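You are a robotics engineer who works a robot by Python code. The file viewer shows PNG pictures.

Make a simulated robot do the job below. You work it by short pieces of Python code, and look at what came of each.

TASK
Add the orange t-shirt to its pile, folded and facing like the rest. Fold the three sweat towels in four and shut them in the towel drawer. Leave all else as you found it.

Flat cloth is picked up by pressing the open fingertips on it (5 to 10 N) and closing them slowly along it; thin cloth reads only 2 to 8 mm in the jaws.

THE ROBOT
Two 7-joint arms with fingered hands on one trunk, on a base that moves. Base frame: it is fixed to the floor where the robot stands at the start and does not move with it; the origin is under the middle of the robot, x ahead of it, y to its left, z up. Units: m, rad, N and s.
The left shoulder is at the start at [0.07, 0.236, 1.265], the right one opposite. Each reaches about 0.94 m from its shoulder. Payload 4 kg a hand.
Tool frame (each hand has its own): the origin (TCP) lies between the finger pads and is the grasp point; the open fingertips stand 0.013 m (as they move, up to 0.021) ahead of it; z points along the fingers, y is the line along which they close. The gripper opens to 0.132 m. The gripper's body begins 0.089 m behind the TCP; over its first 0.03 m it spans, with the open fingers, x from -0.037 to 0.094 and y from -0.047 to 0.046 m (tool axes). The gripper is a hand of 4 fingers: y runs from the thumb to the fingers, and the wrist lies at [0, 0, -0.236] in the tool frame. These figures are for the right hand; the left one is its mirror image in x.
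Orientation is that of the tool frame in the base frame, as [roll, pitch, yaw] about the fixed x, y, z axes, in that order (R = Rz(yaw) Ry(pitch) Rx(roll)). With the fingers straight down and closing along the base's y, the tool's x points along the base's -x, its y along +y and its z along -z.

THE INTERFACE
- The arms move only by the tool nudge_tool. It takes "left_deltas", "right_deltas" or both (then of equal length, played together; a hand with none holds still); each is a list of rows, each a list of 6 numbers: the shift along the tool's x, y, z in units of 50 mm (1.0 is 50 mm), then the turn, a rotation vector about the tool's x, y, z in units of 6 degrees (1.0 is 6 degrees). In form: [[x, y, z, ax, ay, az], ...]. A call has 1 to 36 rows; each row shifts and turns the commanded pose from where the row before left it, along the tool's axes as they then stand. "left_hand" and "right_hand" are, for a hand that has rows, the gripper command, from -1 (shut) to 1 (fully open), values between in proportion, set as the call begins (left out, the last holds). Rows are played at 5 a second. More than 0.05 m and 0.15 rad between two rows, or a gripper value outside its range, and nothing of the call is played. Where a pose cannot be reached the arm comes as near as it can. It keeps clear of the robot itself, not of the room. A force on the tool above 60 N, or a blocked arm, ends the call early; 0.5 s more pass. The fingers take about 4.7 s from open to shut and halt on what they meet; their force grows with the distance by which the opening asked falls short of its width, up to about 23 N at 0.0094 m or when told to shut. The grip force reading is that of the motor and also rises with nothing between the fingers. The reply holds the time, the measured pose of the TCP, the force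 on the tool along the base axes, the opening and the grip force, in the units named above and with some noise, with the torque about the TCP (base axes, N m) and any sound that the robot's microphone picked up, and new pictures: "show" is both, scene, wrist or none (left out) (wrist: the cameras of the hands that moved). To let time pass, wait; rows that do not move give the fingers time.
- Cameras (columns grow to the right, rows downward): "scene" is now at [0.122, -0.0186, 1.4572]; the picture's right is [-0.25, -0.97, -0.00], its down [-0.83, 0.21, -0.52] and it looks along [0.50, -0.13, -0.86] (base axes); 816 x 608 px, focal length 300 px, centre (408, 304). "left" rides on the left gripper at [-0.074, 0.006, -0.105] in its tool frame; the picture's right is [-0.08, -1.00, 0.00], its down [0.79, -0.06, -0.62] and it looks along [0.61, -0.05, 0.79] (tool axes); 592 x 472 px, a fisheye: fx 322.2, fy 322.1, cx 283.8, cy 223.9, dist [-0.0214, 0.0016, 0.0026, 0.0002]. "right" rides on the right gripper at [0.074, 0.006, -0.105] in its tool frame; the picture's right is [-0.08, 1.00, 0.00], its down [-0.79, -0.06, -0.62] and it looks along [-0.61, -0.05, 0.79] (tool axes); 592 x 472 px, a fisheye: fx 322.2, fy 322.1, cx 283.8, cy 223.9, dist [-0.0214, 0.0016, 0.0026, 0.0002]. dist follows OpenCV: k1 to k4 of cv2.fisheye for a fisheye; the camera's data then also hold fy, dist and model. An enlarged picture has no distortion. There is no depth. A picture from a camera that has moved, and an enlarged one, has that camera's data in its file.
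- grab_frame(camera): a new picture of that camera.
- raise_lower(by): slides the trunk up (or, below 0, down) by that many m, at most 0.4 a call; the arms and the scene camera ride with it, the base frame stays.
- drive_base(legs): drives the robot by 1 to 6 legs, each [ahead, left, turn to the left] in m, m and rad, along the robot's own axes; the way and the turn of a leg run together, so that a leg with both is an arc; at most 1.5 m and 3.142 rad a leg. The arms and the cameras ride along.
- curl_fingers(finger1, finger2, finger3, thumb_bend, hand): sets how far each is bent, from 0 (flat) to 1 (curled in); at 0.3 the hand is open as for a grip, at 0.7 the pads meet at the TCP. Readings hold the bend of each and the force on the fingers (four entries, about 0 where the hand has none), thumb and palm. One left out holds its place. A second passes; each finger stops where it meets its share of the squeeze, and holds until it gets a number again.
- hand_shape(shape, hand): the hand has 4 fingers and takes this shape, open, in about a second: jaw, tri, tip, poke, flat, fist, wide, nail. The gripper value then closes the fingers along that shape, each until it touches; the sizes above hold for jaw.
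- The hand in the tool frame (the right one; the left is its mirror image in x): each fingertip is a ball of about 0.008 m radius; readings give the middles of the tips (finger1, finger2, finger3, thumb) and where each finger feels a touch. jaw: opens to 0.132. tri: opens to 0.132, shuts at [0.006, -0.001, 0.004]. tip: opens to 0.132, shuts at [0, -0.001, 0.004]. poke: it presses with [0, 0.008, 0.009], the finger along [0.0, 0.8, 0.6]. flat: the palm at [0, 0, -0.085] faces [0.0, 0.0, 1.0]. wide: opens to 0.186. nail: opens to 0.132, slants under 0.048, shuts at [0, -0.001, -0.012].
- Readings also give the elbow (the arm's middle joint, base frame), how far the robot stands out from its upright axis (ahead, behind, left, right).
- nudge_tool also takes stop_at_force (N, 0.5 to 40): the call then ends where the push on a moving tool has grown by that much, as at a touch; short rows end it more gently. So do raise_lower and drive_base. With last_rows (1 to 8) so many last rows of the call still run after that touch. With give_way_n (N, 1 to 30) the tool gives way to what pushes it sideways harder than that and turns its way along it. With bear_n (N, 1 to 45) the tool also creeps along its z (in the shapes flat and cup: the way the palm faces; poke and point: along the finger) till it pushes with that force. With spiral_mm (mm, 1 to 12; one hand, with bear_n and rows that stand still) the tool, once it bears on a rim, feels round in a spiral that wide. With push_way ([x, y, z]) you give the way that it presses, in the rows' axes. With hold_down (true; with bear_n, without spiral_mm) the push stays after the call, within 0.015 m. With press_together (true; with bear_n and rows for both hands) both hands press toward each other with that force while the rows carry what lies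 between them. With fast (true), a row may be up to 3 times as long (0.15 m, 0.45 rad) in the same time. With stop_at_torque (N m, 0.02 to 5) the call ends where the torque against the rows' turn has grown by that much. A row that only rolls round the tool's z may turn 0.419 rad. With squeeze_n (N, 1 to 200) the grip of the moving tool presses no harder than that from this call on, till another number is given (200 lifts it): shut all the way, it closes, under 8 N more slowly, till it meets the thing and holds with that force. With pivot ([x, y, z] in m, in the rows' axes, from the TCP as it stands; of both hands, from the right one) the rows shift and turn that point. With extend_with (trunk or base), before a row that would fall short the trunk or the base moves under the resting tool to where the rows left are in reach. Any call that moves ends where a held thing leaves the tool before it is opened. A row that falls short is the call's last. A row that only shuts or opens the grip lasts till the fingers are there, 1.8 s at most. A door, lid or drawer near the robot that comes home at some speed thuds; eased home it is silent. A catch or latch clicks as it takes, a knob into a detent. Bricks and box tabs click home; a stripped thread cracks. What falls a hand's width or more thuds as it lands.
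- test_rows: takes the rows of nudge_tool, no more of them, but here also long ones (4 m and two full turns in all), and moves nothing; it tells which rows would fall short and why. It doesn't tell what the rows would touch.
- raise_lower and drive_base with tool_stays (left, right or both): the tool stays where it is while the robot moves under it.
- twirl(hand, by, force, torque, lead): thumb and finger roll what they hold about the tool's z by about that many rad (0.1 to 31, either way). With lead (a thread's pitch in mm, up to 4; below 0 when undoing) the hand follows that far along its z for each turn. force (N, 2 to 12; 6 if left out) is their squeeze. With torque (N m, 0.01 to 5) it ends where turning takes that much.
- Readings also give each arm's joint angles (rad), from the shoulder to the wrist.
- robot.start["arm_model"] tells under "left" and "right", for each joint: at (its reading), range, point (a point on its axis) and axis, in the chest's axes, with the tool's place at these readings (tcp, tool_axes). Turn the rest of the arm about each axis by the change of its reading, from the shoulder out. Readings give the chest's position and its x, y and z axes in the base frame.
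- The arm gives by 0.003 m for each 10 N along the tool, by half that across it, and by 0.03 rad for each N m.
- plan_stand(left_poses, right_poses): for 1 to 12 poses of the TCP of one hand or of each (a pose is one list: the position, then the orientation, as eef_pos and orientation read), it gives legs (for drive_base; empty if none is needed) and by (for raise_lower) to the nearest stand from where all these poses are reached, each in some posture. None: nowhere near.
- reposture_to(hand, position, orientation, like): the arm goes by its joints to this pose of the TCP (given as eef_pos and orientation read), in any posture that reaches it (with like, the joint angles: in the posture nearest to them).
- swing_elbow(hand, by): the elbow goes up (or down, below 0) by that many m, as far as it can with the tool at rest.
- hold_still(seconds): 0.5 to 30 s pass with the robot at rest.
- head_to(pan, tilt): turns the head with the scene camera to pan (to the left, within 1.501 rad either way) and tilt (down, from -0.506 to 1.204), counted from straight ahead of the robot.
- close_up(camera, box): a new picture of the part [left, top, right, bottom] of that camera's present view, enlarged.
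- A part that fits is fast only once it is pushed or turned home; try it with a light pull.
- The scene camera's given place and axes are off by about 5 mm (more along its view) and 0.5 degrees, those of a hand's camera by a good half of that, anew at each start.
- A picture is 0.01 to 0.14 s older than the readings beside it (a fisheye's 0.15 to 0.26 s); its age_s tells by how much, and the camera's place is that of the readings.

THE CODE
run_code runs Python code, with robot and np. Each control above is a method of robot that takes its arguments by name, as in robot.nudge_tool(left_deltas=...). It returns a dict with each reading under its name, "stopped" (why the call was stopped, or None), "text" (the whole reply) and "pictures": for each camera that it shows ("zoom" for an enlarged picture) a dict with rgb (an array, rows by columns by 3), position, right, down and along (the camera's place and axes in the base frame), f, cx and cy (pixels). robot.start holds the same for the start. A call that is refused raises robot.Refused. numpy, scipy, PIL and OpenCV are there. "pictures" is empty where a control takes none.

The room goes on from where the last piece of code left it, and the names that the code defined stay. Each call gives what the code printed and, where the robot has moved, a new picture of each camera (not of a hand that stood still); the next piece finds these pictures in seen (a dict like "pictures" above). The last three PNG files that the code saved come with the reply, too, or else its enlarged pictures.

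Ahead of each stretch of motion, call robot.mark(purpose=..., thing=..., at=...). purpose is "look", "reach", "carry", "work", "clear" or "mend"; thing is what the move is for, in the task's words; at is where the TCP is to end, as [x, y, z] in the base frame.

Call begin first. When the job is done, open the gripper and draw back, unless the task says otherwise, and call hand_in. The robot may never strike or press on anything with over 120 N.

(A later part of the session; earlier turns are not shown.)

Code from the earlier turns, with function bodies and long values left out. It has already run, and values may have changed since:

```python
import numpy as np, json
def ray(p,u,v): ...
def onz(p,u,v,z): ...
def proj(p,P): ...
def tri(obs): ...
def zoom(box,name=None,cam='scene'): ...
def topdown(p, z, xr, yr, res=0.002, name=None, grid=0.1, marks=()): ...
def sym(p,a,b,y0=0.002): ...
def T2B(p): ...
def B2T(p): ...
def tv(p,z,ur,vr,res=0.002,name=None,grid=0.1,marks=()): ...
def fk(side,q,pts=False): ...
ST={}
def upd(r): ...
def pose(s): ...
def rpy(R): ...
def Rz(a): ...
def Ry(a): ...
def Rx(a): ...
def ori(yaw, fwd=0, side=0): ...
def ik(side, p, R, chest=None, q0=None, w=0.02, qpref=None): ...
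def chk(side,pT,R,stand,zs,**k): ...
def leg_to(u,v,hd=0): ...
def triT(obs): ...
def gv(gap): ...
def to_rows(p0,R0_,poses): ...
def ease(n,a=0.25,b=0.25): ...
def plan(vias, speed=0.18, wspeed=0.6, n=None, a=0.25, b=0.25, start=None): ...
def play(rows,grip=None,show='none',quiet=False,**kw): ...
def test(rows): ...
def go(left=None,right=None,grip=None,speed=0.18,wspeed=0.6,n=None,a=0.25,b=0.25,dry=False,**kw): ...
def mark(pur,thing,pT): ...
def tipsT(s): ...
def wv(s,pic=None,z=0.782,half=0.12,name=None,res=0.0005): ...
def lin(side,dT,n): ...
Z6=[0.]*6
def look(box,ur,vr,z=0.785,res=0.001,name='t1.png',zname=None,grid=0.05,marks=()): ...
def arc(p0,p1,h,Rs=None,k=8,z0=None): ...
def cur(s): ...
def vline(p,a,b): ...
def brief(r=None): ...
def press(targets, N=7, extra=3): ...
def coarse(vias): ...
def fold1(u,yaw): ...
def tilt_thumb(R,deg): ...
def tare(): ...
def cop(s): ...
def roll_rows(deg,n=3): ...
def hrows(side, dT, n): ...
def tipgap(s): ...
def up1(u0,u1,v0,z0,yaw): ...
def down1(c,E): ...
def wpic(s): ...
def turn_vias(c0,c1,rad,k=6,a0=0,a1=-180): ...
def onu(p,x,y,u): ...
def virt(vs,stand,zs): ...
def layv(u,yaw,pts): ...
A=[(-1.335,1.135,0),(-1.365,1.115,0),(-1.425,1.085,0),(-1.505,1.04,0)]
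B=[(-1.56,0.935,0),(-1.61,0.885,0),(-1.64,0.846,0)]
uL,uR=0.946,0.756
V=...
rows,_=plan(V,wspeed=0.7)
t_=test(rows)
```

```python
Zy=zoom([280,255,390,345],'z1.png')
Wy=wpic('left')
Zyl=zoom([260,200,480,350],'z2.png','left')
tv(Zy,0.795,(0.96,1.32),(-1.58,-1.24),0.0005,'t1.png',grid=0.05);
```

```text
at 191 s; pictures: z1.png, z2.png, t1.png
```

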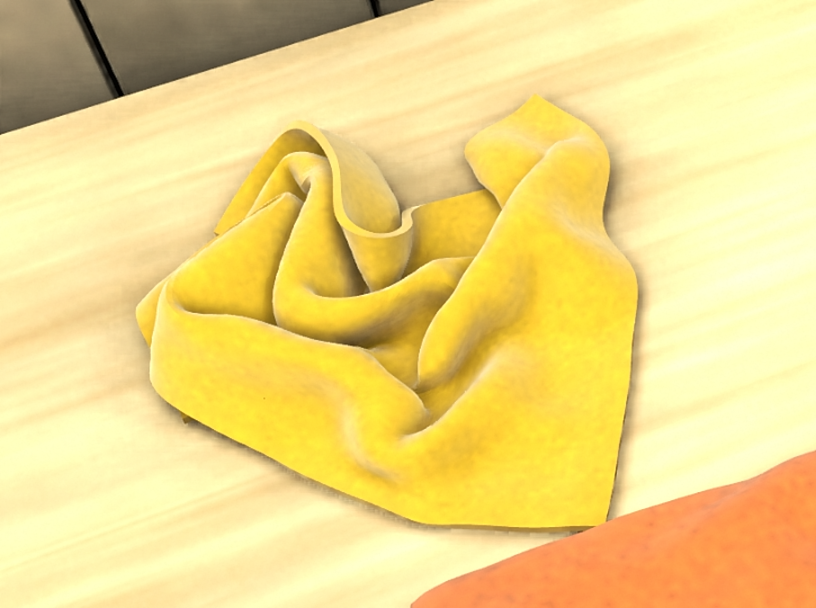

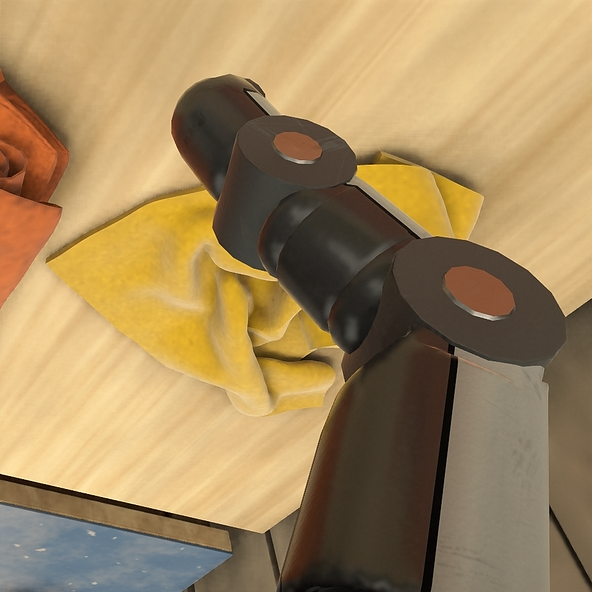

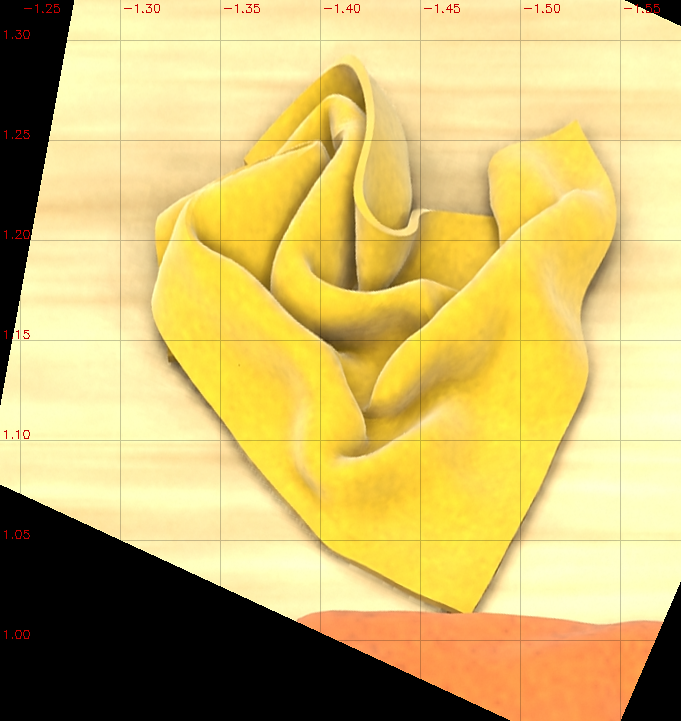

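```python
mark('reach','yellow sweat towel',[1.24,-1.52,0.80])
brief(robot.raise_lower(by=-0.045))
r=robot.drive_base(legs=[leg_to(0.60,-1.315,0)]); brief(r)
p,Zy2=look(None,(0.96,1.32),(-1.58,-1.24),z=0.795,res=0.0005,zname='z1.png')
```

```text
l T [ 0.92  -1.25   0.936] yaw -160 z [-0.  0. -1.] F [-0.1 -0.5  0. ] gap 0.0453 gf 0.0 ff [0.0, 0.1, 0.1, 0.0] elb [ 0.9  -0.98  1.33] q [ 1.8   1.08 -2.04  2.26 -1.29 -0.09  0.36]
r T [ 0.661 -1.759  0.936] yaw 65 z [ 0.   -0.01 -1.  ] F [0.  0.3 0. ] gap 0.0477 gf 0.0 ff [0.0, 0.0, 0.0, 0.0] elb [ 0.47 -1.94  1.35] q [ 1.92  1.04 -2.21  2.36 -1.21 -0.12  1.24]
base T [ 0.45  -1.354] hd -24.6 chest z 1.3038 t 192.3
l T [ 0.982 -1.022  0.936] yaw -135 z [-0.  0. -1.] F [ 0.1 -0.4  0.2] gap 0.0453 gf 0.2 ff [0.0, 0.1, 0.0, 0.0] elb [ 0.85 -0.78  1.33] q [ 1.8   1.08 -2.05  2.26 -1.29 -0.09  0.36]
r T [ 0.959 -1.593  0.936] yaw 90 z [-0. -0. -1.] F [-0.1  0.6  0.1] gap 0.0477 gf 0.1 ff [0.0, 0.0, 0.0, 0.1] elb [ 0.86 -1.84  1.35] q [ 1.92  1.04 -2.21  2.35 -1.21 -0.11  1.24]
base T [ 0.595 -1.31 ] hd -0.3 chest z 1.3036 t 194.6
at 195 s; pictures: scene, right, left, z1.png, t1.png
```

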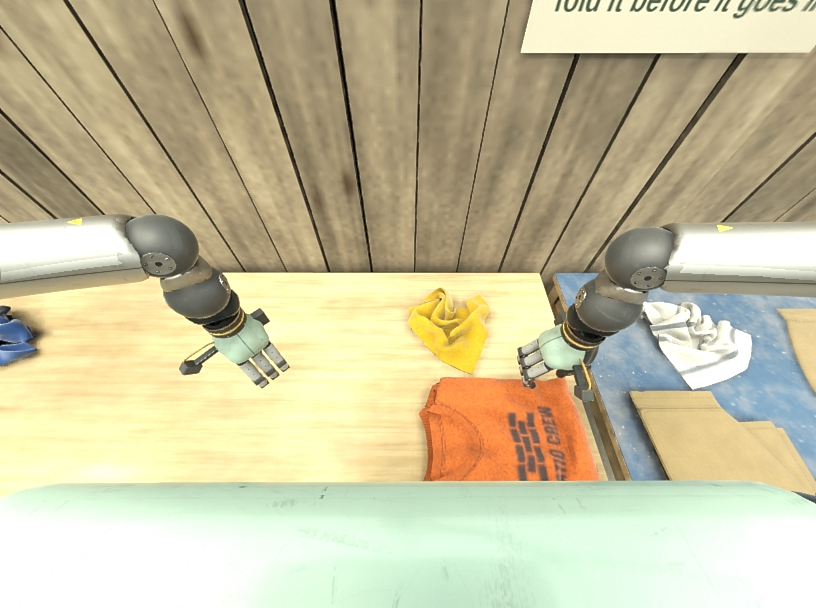

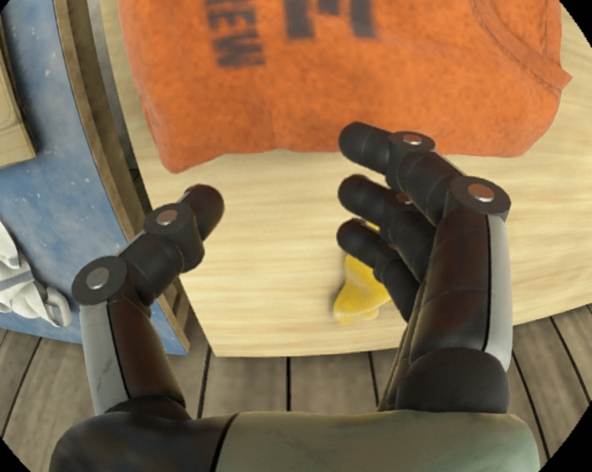

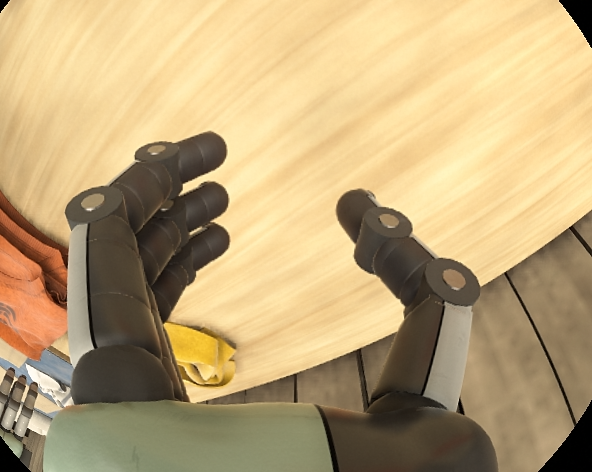

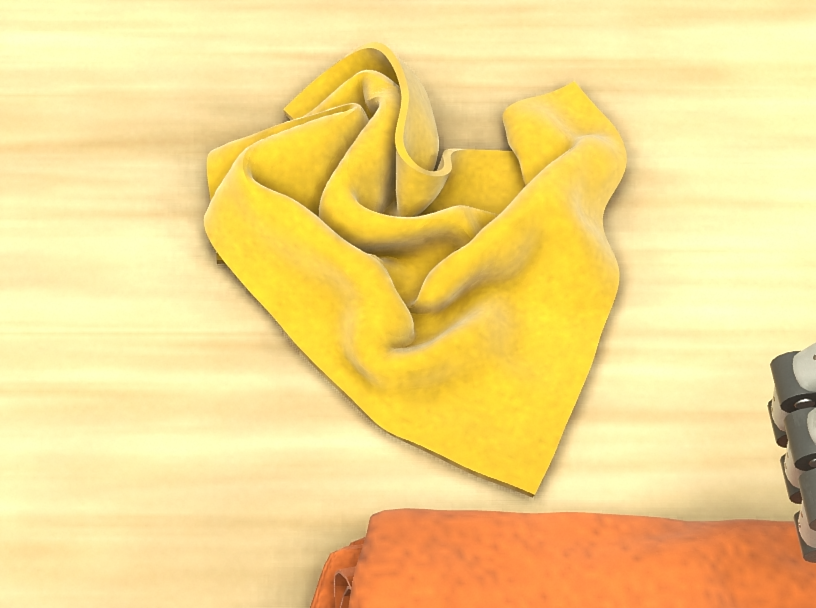

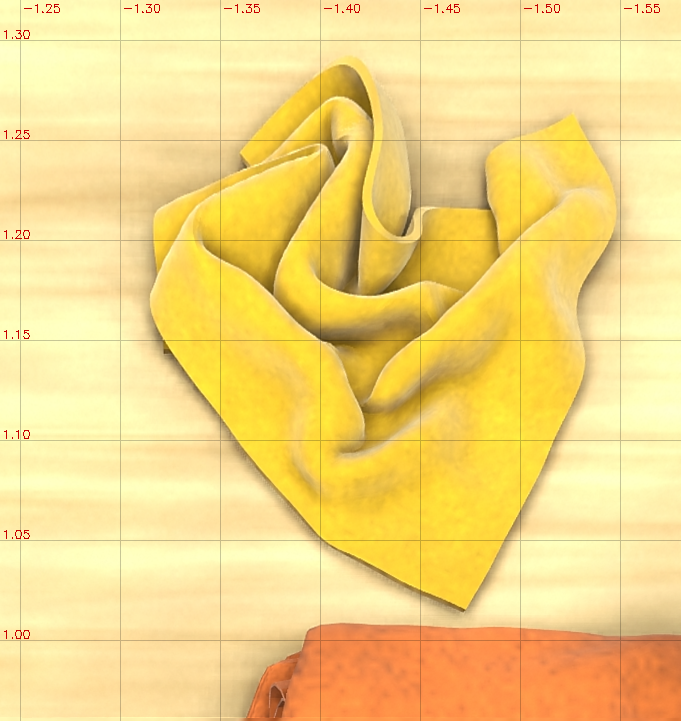

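```python
print('A',triT([(Zy,605,527),(Zy2,535,495),(Zyl,47,262)]))
print('B',triT([(Zy,536,94),(Zy2,575,81)]))
V={'left':[([1.02,-1.25,0.93],ori(-118)),([1.05,-1.41,0.90],ori(-104)),([1.052,-1.452,0.845],tilt_thumb(ori(-100),1.5))],
   'right':[([1.09,-1.58,0.935],ori(90)),([1.20,-1.54,0.905],ori(95)),([1.228,-1.52,0.86],tilt_thumb(ori(100),1.5))]}
V2={s:V[s]+[([V[s][-1][0][0],V[s][-1][0][1],0.795],None)] for s in V}
t_=test(plan(V2)[0])
if 'every row is in reach' in t_['text']:
    r=play(plan(V)[0])
    Wr=wpic('right');Wl=wpic('left');wv('left',Wl,z=0.787,half=0.08);wv('right',Wr,z=0.795,half=0.08)
    Zr=zoom([170,60,420,280],'z1.png','right')
```

```text
A (array([ 1.018 , -1.4755,  0.784 ]), array([0.0002, 0.0015, 0.0015]))
B (array([ 1.2761, -1.5317,  0.7776]), array([0.0006, 0.0006]))
TEST 19 rows: every row is in reach
left fingertips at the last pose, as now bent (base frame): [[1.206, -1.335, 0.791], [1.229, -1.336, 0.791], [1.252, -1.337, 0.791], [1.232, -1.273, 0.79]]
right fingertips at the last pose, as now bent (base frame): [[1.382, -1.328, 0.791], [1.404, -1.321, 0.791], [1.426, -1.314, 0.791], [1.423, -1.382, 0.791]]
l T [ 1.052 -1.452  0.846] yaw -100 z [-0.01 -0.03 -1.  ] F [ 0.2 -0.6 -0.1] gap 0.0453 gf 0.0 ff [0.0, 0.0, 0.0, 0.0] elb [ 1.   -1.19  1.27] q [ 1.51 -0.23 -1.99  1.27 -1.13  0.07  1.36]
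r T [ 1.228 -1.522  0.86 ] yaw 100 z [-0.    0.03 -1.  ] F [0.  0.2 0. ] gap 0.0477 gf 0.1 ff [0.0, 0.0, 0.0, 0.0] elb [ 1.   -1.65  1.3 ] q [ 1.63  0.38 -2.18  1.18 -1.01  0.28  0.7 ]
base T [ 0.595 -1.31 ] hd -0.3 chest z 1.3031 t 199.0
at 199 s; pictures: scene, right, left, left_td.png, right_td.png, z1.png
```

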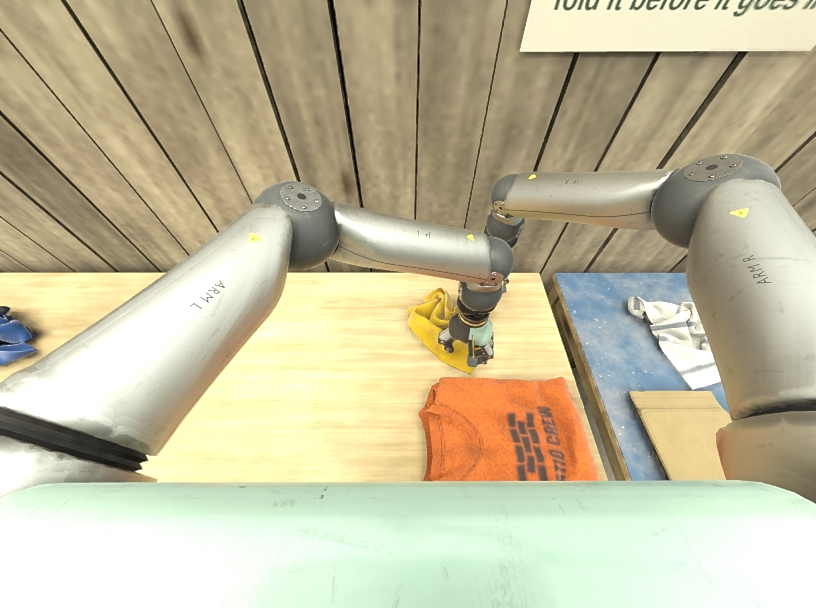

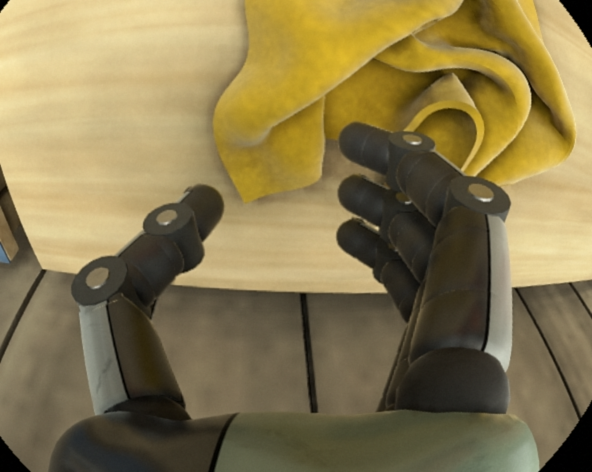

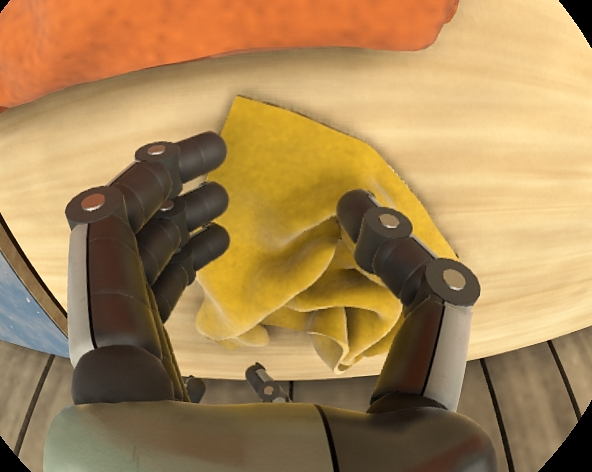

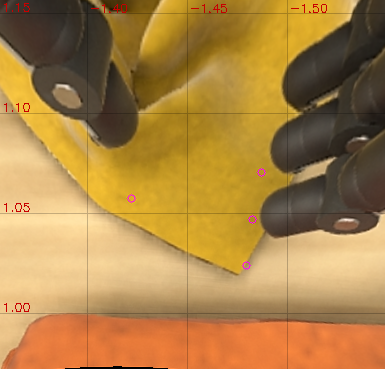

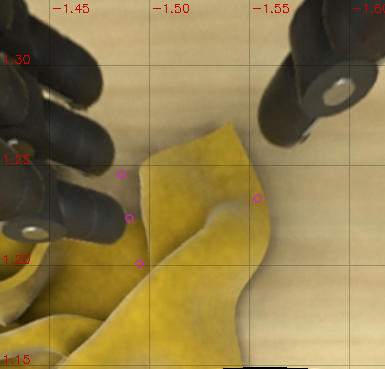

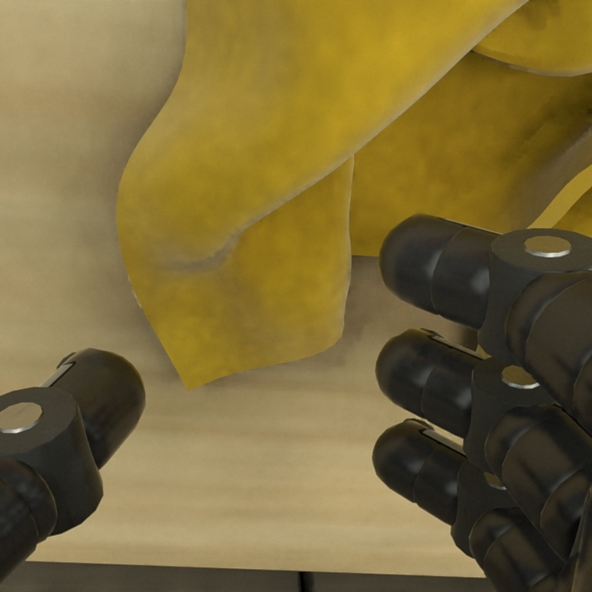

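```python
print('B',triT([(Zy2,575,81),(Zr,190,390)]))
print('fold tip',triT([(Zy2,505,108),(Zr,343,343)]))
print('crease',triT([(Zy2,575,140),(Zr,235,240)]))
print('cross',triT([(Zy2,524,184),(Zr,354,153)]))
print('lower edge',triT([(Zy2,512,150),(Zr,353,256)]))
zoom([215,290,290,360],'z2.png','left');zoom([455,285,505,335],'z3.png');
```

```text
B (array([ 1.3056, -1.5425,  0.7427]), array([0.002, 0.002]))
fold tip (array([ 1.2618, -1.4898,  0.7734]), array([0.0013, 0.0013]))
crease (array([ 1.2289, -1.5265,  0.7822]), array([0.0028, 0.0028]))
cross (array([ 1.2032, -1.4953,  0.7765]), array([0.0025, 0.0025]))
lower edge (array([ 1.2329, -1.491 ,  0.7708]), array([0.0004, 0.0004]))
at 199 s; pictures: z2.png, z3.png
```

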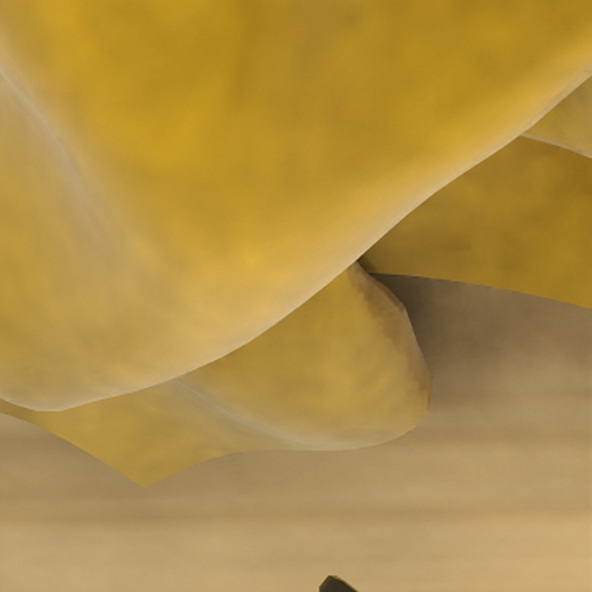

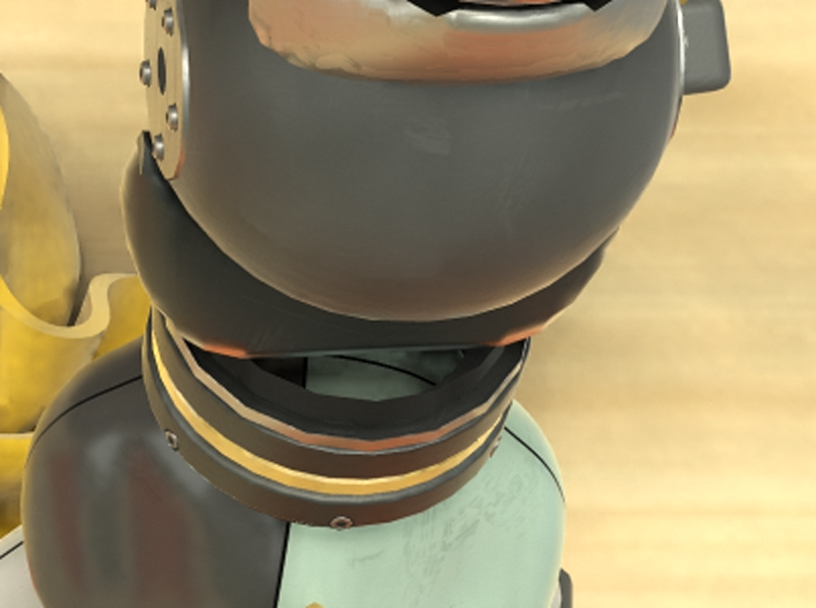

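```python
r=robot.hand_shape(shape='tip',hand='right'); upd(r); print(ST['right_fingertips'],ST['right_finger_gap'])
V={'left':[([1.050,-1.449,0.825],tilt_thumb(ori(-102),1.5))],'right':[([1.236,-1.543,0.835],tilt_thumb(ori(185),1.5))]}
rows,_=plan(V,n=17)
t_=test(rows)
if 'every row is in reach' in t_['text']:
    r=play(rows,grip={'left':0.04,'right':0.034}); print(ST['right_fingertips'])
    Wr=wpic('right');wv('right',Wr,z=0.792,half=0.08)
```

```text
[[0.0229, 0.0962, -0.0069], [-0.0004, 0.0729, 0.005], [-0.0228, 0.0995, -0.0103], [0.0004, -0.072, 0.005]] 0.132
TEST 17 rows: every row is in reach
left fingertips at the last pose, as now bent (base frame): [[1.202, -1.331, 0.82], [1.225, -1.333, 0.82], [1.248, -1.335, 0.82], [1.23, -1.27, 0.82]]
right fingertips at the last pose, as now bent (base frame): [[1.335, -1.414, 0.846], [1.352, -1.387, 0.832], [1.321, -1.37, 0.849], [1.494, -1.356, 0.829]]
l T [ 1.051 -1.449  0.824] yaw -102 z [-0.   -0.02 -1.  ] F [ 0.3 -0.5  0.1] gap 0.04 gf 0.0 ff [0.0, 0.0, 0.0, 0.1] elb [ 0.99 -1.19  1.26] q [ 1.48 -0.24 -2.03  1.25 -1.1   0.05  1.31]
r T [ 1.236 -1.542  0.836] yaw -175 z [-0.02 -0.   -1.  ] F [ 0.   0.3 -0.1] gap 0.0343 gf 0.0 ff [0.0, 0.0, 0.0, 0.0] elb [ 1.   -1.64  1.29] q [ 1.58  0.33 -2.23  1.05 -1.    0.33 -0.84]
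base T [ 0.595 -1.31 ] hd -0.3 chest z 1.304 t 203.8
[[0.0232, 0.1034, -0.013], [-0.0007, 0.0247, 0.0043], [-0.0234, 0.1022, -0.0113], [-0.0007, -0.0265, 0.004]]
at 204 s; pictures: scene, right, left, right_td.png
```

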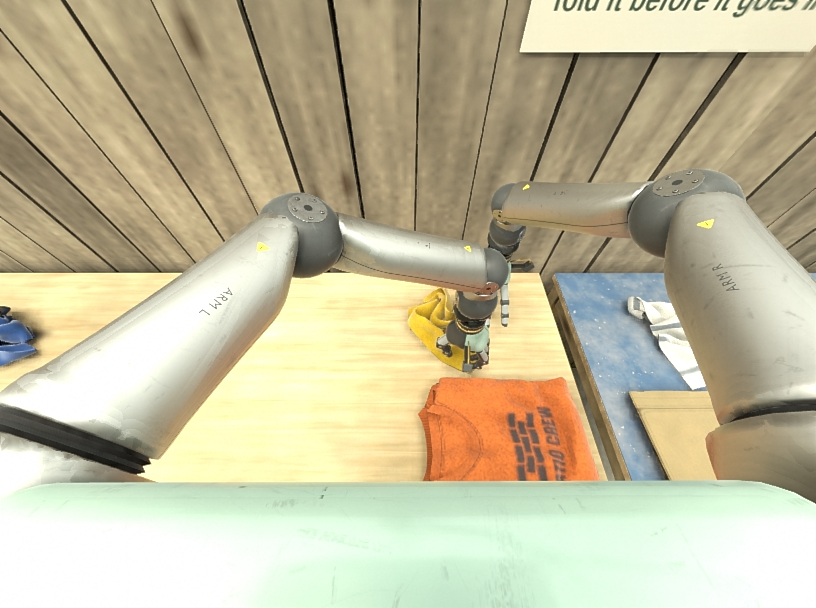

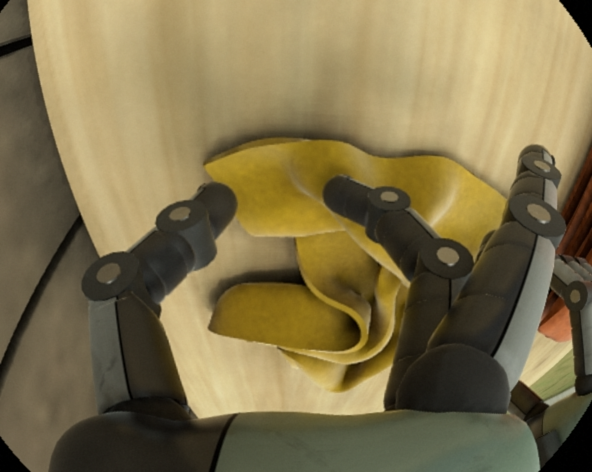

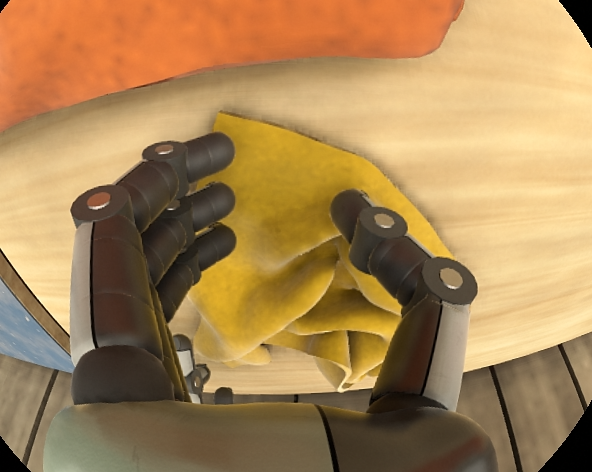

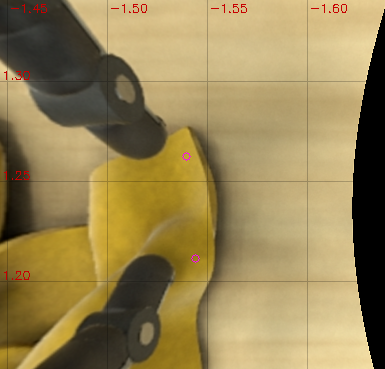

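```python
tare()
press({'left':[1.050,-1.449,0.802],'right':[1.237,-1.541,0.806]},N=7);
print(cop('left'),cop('right'))
```

```text
l T [ 1.05  -1.449  0.795] yaw -102 z [-0.   -0.02 -1.  ] F [ 0.3 -0.5  6. ] gap 0.0403 gf 0.0 ff [0.1, 0.1, 0.0, 0.0] elb [ 0.99 -1.2   1.24] q [ 1.42 -0.27 -2.07  1.18 -1.07  0.03  1.28]
r T [ 1.237 -1.54   0.803] yaw -175 z [-0.02 -0.   -1.  ] F [0.6 1.2 7.2] gap 0.0348 gf 0.1 ff [0.0, 0.1, 0.1, 0.1] elb [ 1.   -1.63  1.26] q [ 1.48  0.3  -2.19  0.93 -1.    0.31 -0.91]
base T [ 0.595 -1.31 ] hd -0.3 chest z 1.3039 t 207.1
(0.0037960516969993557, -0.015909535333583247, 5.8984471135671575) (-0.0006571050228093936, -0.02071766358769389, 7.310844127447214)
at 207 s; pictures: scene, right, left
```

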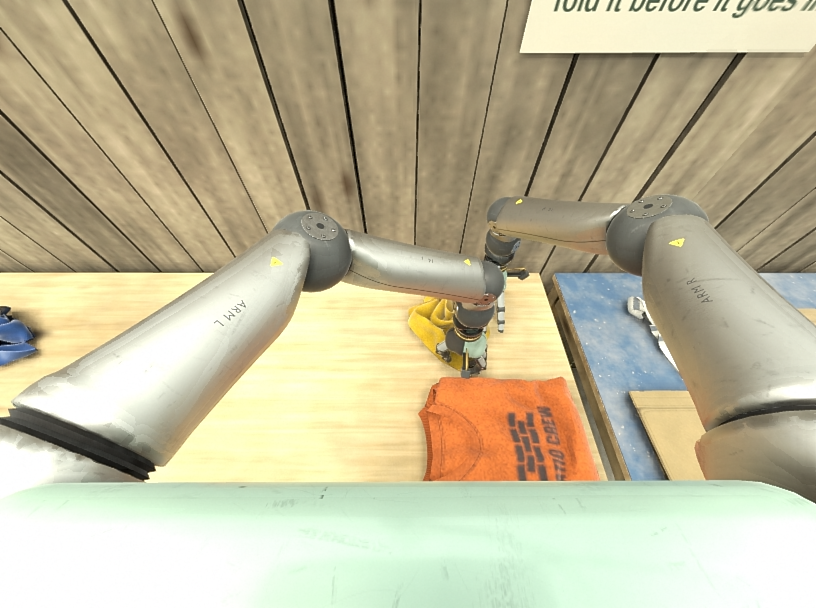

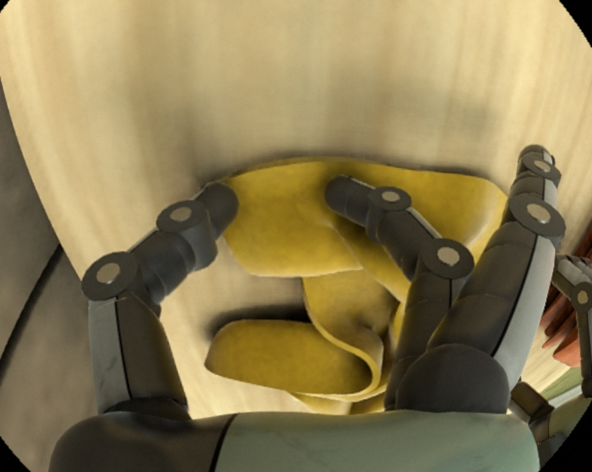

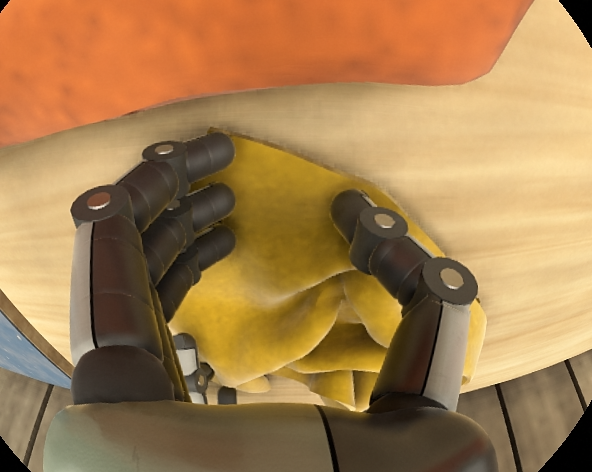

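```python
r=play({'left':roll_rows(-0.7,2)+[Z6]*10,'right':roll_rows(-1.0,2)+[Z6]*10},grip={'left':0.0,'right':0.0},bear_n=8)
print(tipgap('left'),tipgap('right'))
zoom([140,60,440,330],'z1.png','left');zoom([120,60,420,330],'z2.png','right');
```

```text
l T [ 1.05  -1.449  0.796] yaw -102 z [-0.   -0.01 -1.  ] F [1.5 0.9 6.7] gap 0.0 gf 22.9 ff [0.0, 0.1, 0.1, 0.1] elb [ 0.99 -1.2   1.24] q [ 1.42 -0.27 -2.07  1.17 -1.08  0.04  1.28]
r T [ 1.237 -1.54   0.802] yaw -175 z [-0.01  0.   -1.  ] F [-0.3 -0.6  6.8] gap 0.0037 gf 22.7 ff [0.0, 0.0, 0.0, 0.0] elb [ 1.   -1.63  1.26] q [ 1.48  0.31 -2.18  0.96 -0.99  0.28 -0.9 ]
base T [ 0.595 -1.31 ] hd -0.3 chest z 1.3039 t 210.0
0.0178 0.0196
at 210 s; pictures: scene, right, left, z1.png, z2.png
```

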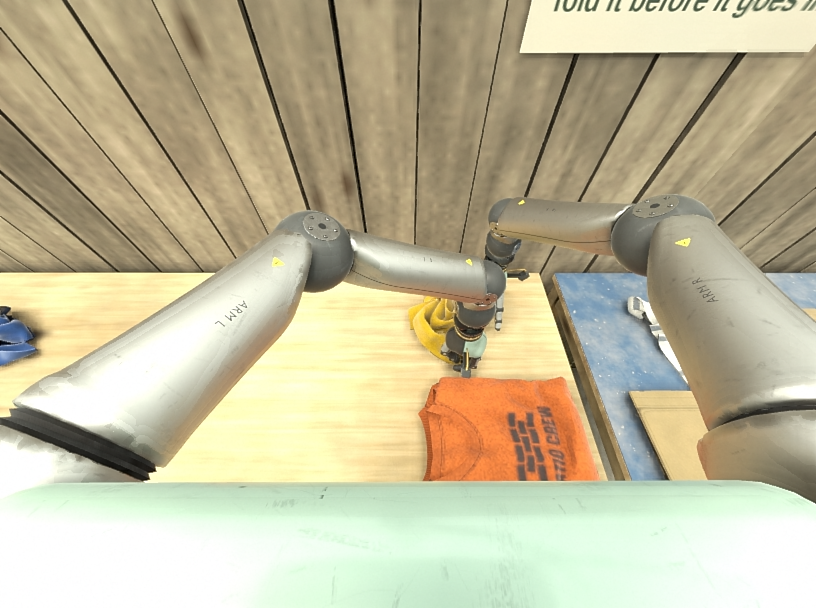

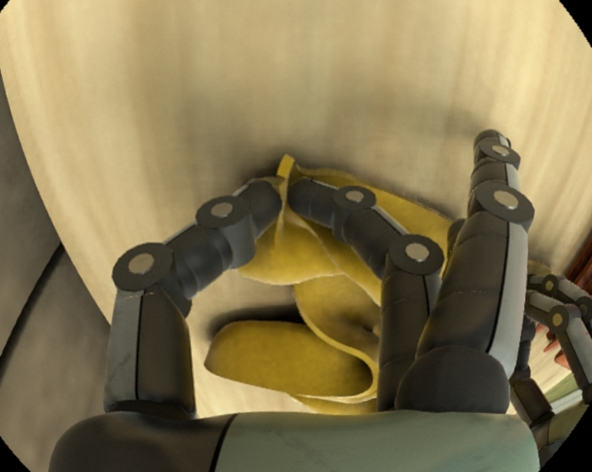

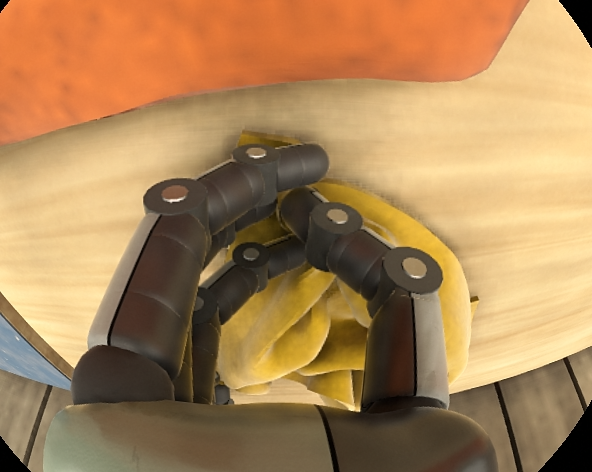

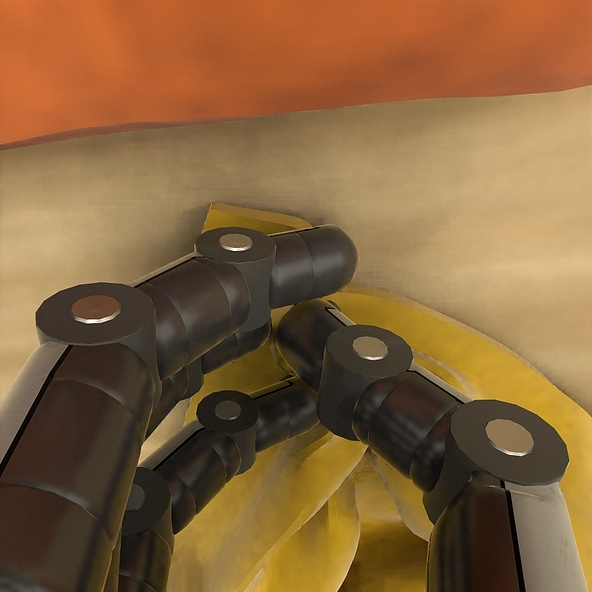

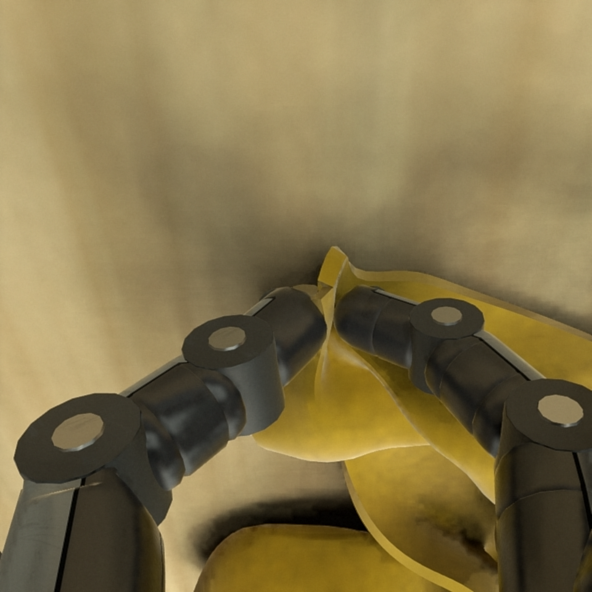

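```python
def pair(c,ang,d,yl,yr,dz=0.005):
    e=Rz(ang)@np.array([d/2,0,0]); c=np.array(c,float)
    return (c-e,ori(yl)),(c+e+[0,0,dz],ori(yr))
def pairs(lst):
    P=[pair(*a) for a in lst]; return {'left':[p[0] for p in P],'right':[p[1] for p in P]}
mark('carry','yellow sweat towel',[1.10,-1.18,1.11])
V=pairs([([1.146,-1.49,0.86],-27,0.208,-103,184),([1.145,-1.44,0.96],-48,0.208,-124,163),([1.125,-1.36,1.02],-72,0.21,-148,139),([1.10,-1.29,1.04],-90,0.212,-166,121)])
rows,_=plan(V,speed=0.15,wspeed=0.5)
t_=test(rows)
if 'every row is in reach' in t_['text']:
    r=play(rows); brief(robot.raise_lower(by=0.08)); print(tipgap('left'),tipgap('right'))
    zoom([290,220,520,400],'z1.png');
```

```text
TEST 18 rows: every row is in reach
left fingertips at the last pose, as now bent (base frame): [[1.241, -1.01, 1.037], [1.233, -1.038, 1.031], [1.256, -1.054, 1.036], [1.25, -1.032, 1.034]]
right fingertips at the last pose, as now bent (base frame): [[1.197, -1.19, 1.042], [1.263, -1.235, 1.037], [1.235, -1.164, 1.039], [1.275, -1.25, 1.039]]
l T [ 1.099 -1.185  1.037] yaw -166 z [-0.01 -0.   -1.  ] F [ 0.3 -0.4 -0.1] gap 0.0 gf 3.2 ff [0.0, 0.1, 0.0, 0.1] elb [ 0.96 -0.95  1.44] q [ 2.04  0.47 -2.04  1.89 -1.21  0.32  0.05]
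r T [ 1.099 -1.395  1.042] yaw 121 z [-0.   -0.01 -1.  ] F [ 0.1  0.2 -0.3] gap 0.0037 gf 23.0 ff [0.0, 0.1, 0.1, 0.0] elb [ 0.98 -1.64  1.43] q [ 2.    0.36 -1.97  1.83 -1.24  0.32  0.89]
base T [ 0.595 -1.31 ] hd -0.3 chest z 1.3032 t 214.9
l T [ 1.1   -1.185  1.116] yaw -166 z [-0.01 -0.   -1.  ] F [ 0.3 -0.7  0. ] gap 0.0 gf 3.0 ff [0.0, 0.0, 0.0, 0.0] elb [ 0.96 -0.95  1.52] q [ 2.04  0.47 -2.06  1.89 -1.19  0.32  0.05]
r T [ 1.1   -1.395  1.121] yaw 121 z [-0.   -0.01 -1.  ] F [ 0.2  0.4 -0.6] gap 0.0037 gf 23.3 ff [0.0, 0.1, 0.1, 0.0] elb [ 0.98 -1.64  1.51] q [ 2.    0.36 -1.97  1.83 -1.24  0.32  0.89]
base T [ 0.595 -1.31 ] hd -0.3 chest z 1.3839 t 216.7
0.0151 0.0181
at 217 s; pictures: scene, right, left, z1.png
```

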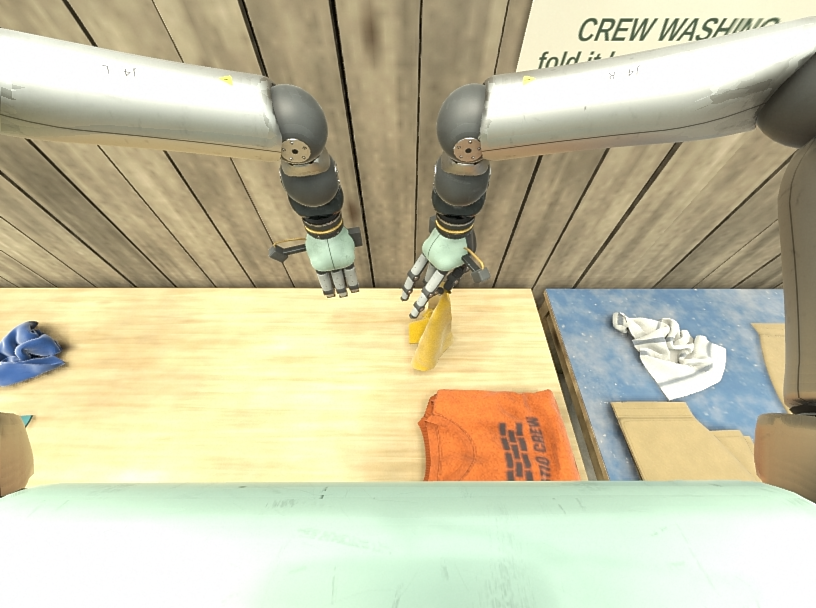

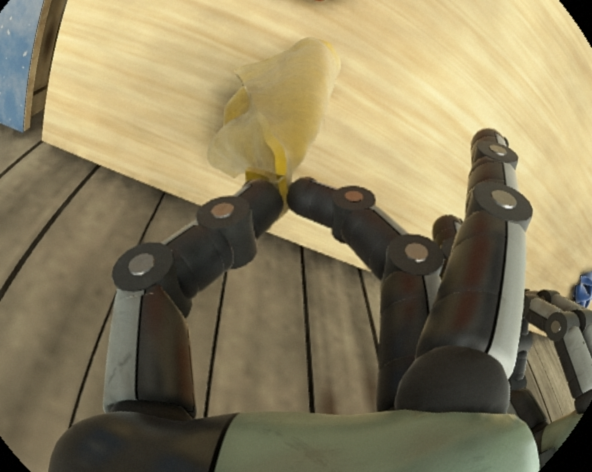

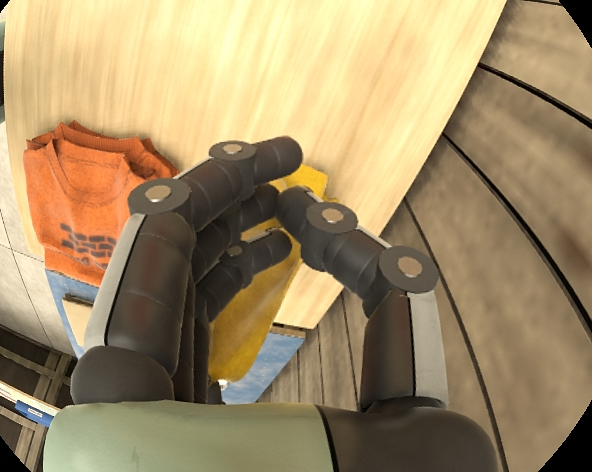

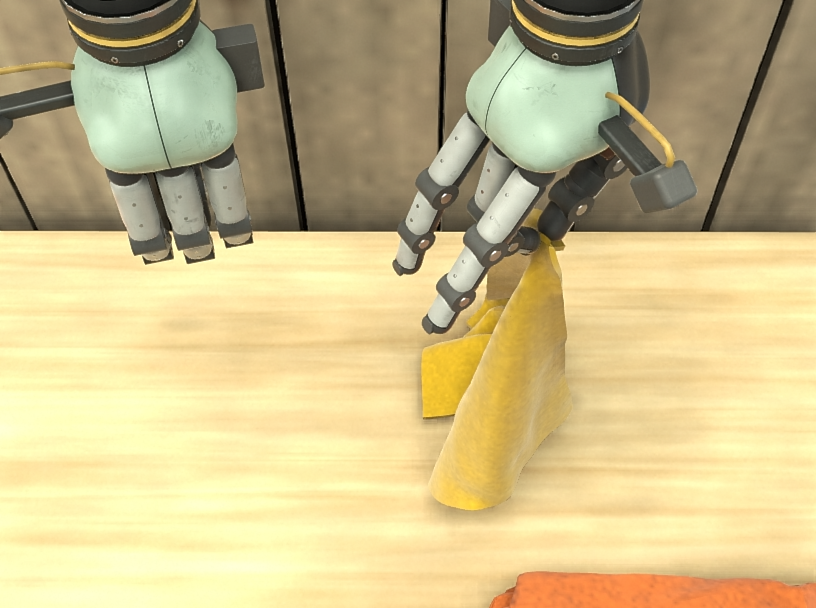

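```python
mark('carry','yellow sweat towel',[0.92,-0.92,1.19])
brief(robot.raise_lower(by=0.07))
r=robot.drive_base(legs=[[0,0.14,0],[-0.18,0.34,0.005]]); brief(r)
zoom([370,260,500,400],'z1.png');
```

```text
l T [ 1.1   -1.186  1.186] yaw -166 z [-0.01 -0.   -1.  ] F [ 0.1 -0.5  0.1] gap 0.0 gf 3.0 ff [0.1, 0.1, 0.0, 0.0] elb [ 0.96 -0.95  1.59] q [ 2.05  0.47 -2.06  1.89 -1.19  0.32  0.05]
r T [ 1.1   -1.395  1.191] yaw 121 z [-0.   -0.01 -1.  ] F [ 0.   0.2 -0.4] gap 0.0037 gf 23.2 ff [0.0, 0.0, 0.0, 0.0] elb [ 0.98 -1.64  1.58] q [ 2.    0.36 -1.98  1.83 -1.24  0.32  0.89]
base T [ 0.595 -1.31 ] hd -0.3 chest z 1.4536 t 219.5
l T [ 0.92  -0.708  1.187] yaw -166 z [-0.  0. -1.] F [ 0.4 -0.6 -0.1] gap 0.0 gf 3.1 ff [0.0, 0.1, 0.0, 0.1] elb [ 0.78 -0.47  1.59] q [ 2.05  0.46 -2.06  1.89 -1.19  0.32  0.06]
r T [ 0.92  -0.919  1.19 ] yaw 121 z [-0.01 -0.   -1.  ] F [ 0.   0.3 -0.6] gap 0.0037 gf 22.5 ff [0.1, 0.1, 0.0, 0.1] elb [ 0.79 -1.17  1.58] q [ 2.    0.36 -1.97  1.83 -1.24  0.33  0.89]
base T [ 0.414 -0.832] hd 0.2 chest z 1.4535 t 223.3
at 224 s; pictures: scene, right, left, z1.png
```

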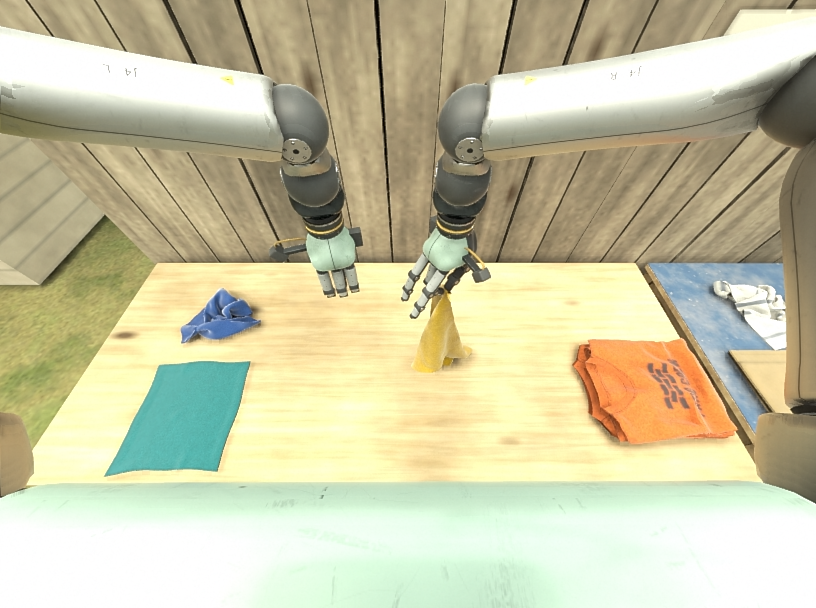

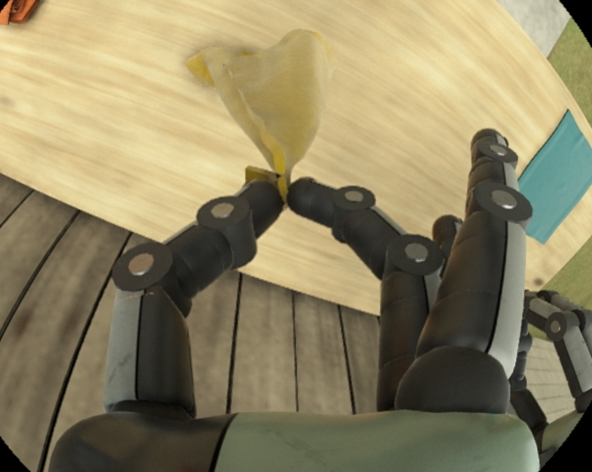

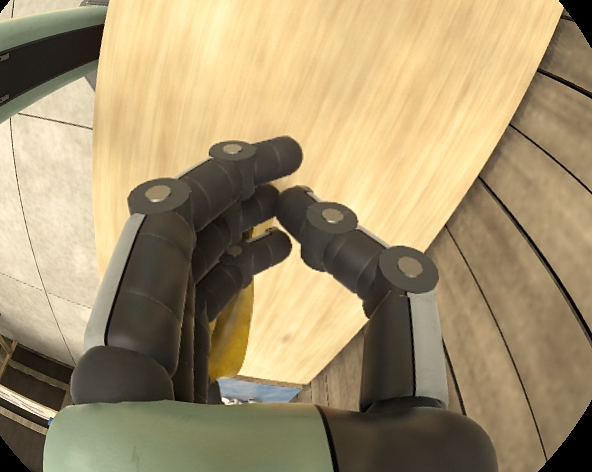

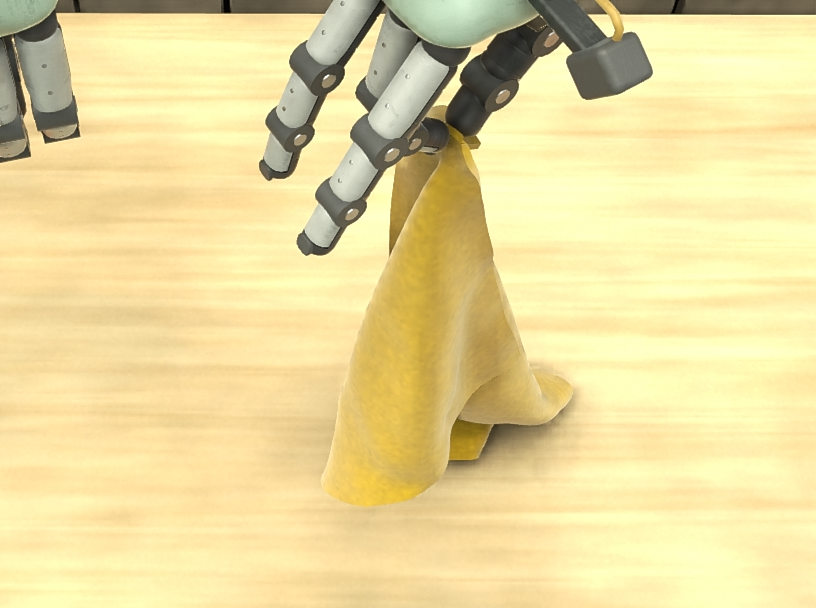

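```python
Zs1=zoom([395,300,495,390],'z1.png')
Zr1=zoom([170,10,350,200],'z2.png','right')
Zl1=zoom([170,190,300,390],'z3.png','left')
```

```text
at 226 s; pictures: z1.png, z2.png, z3.png
```

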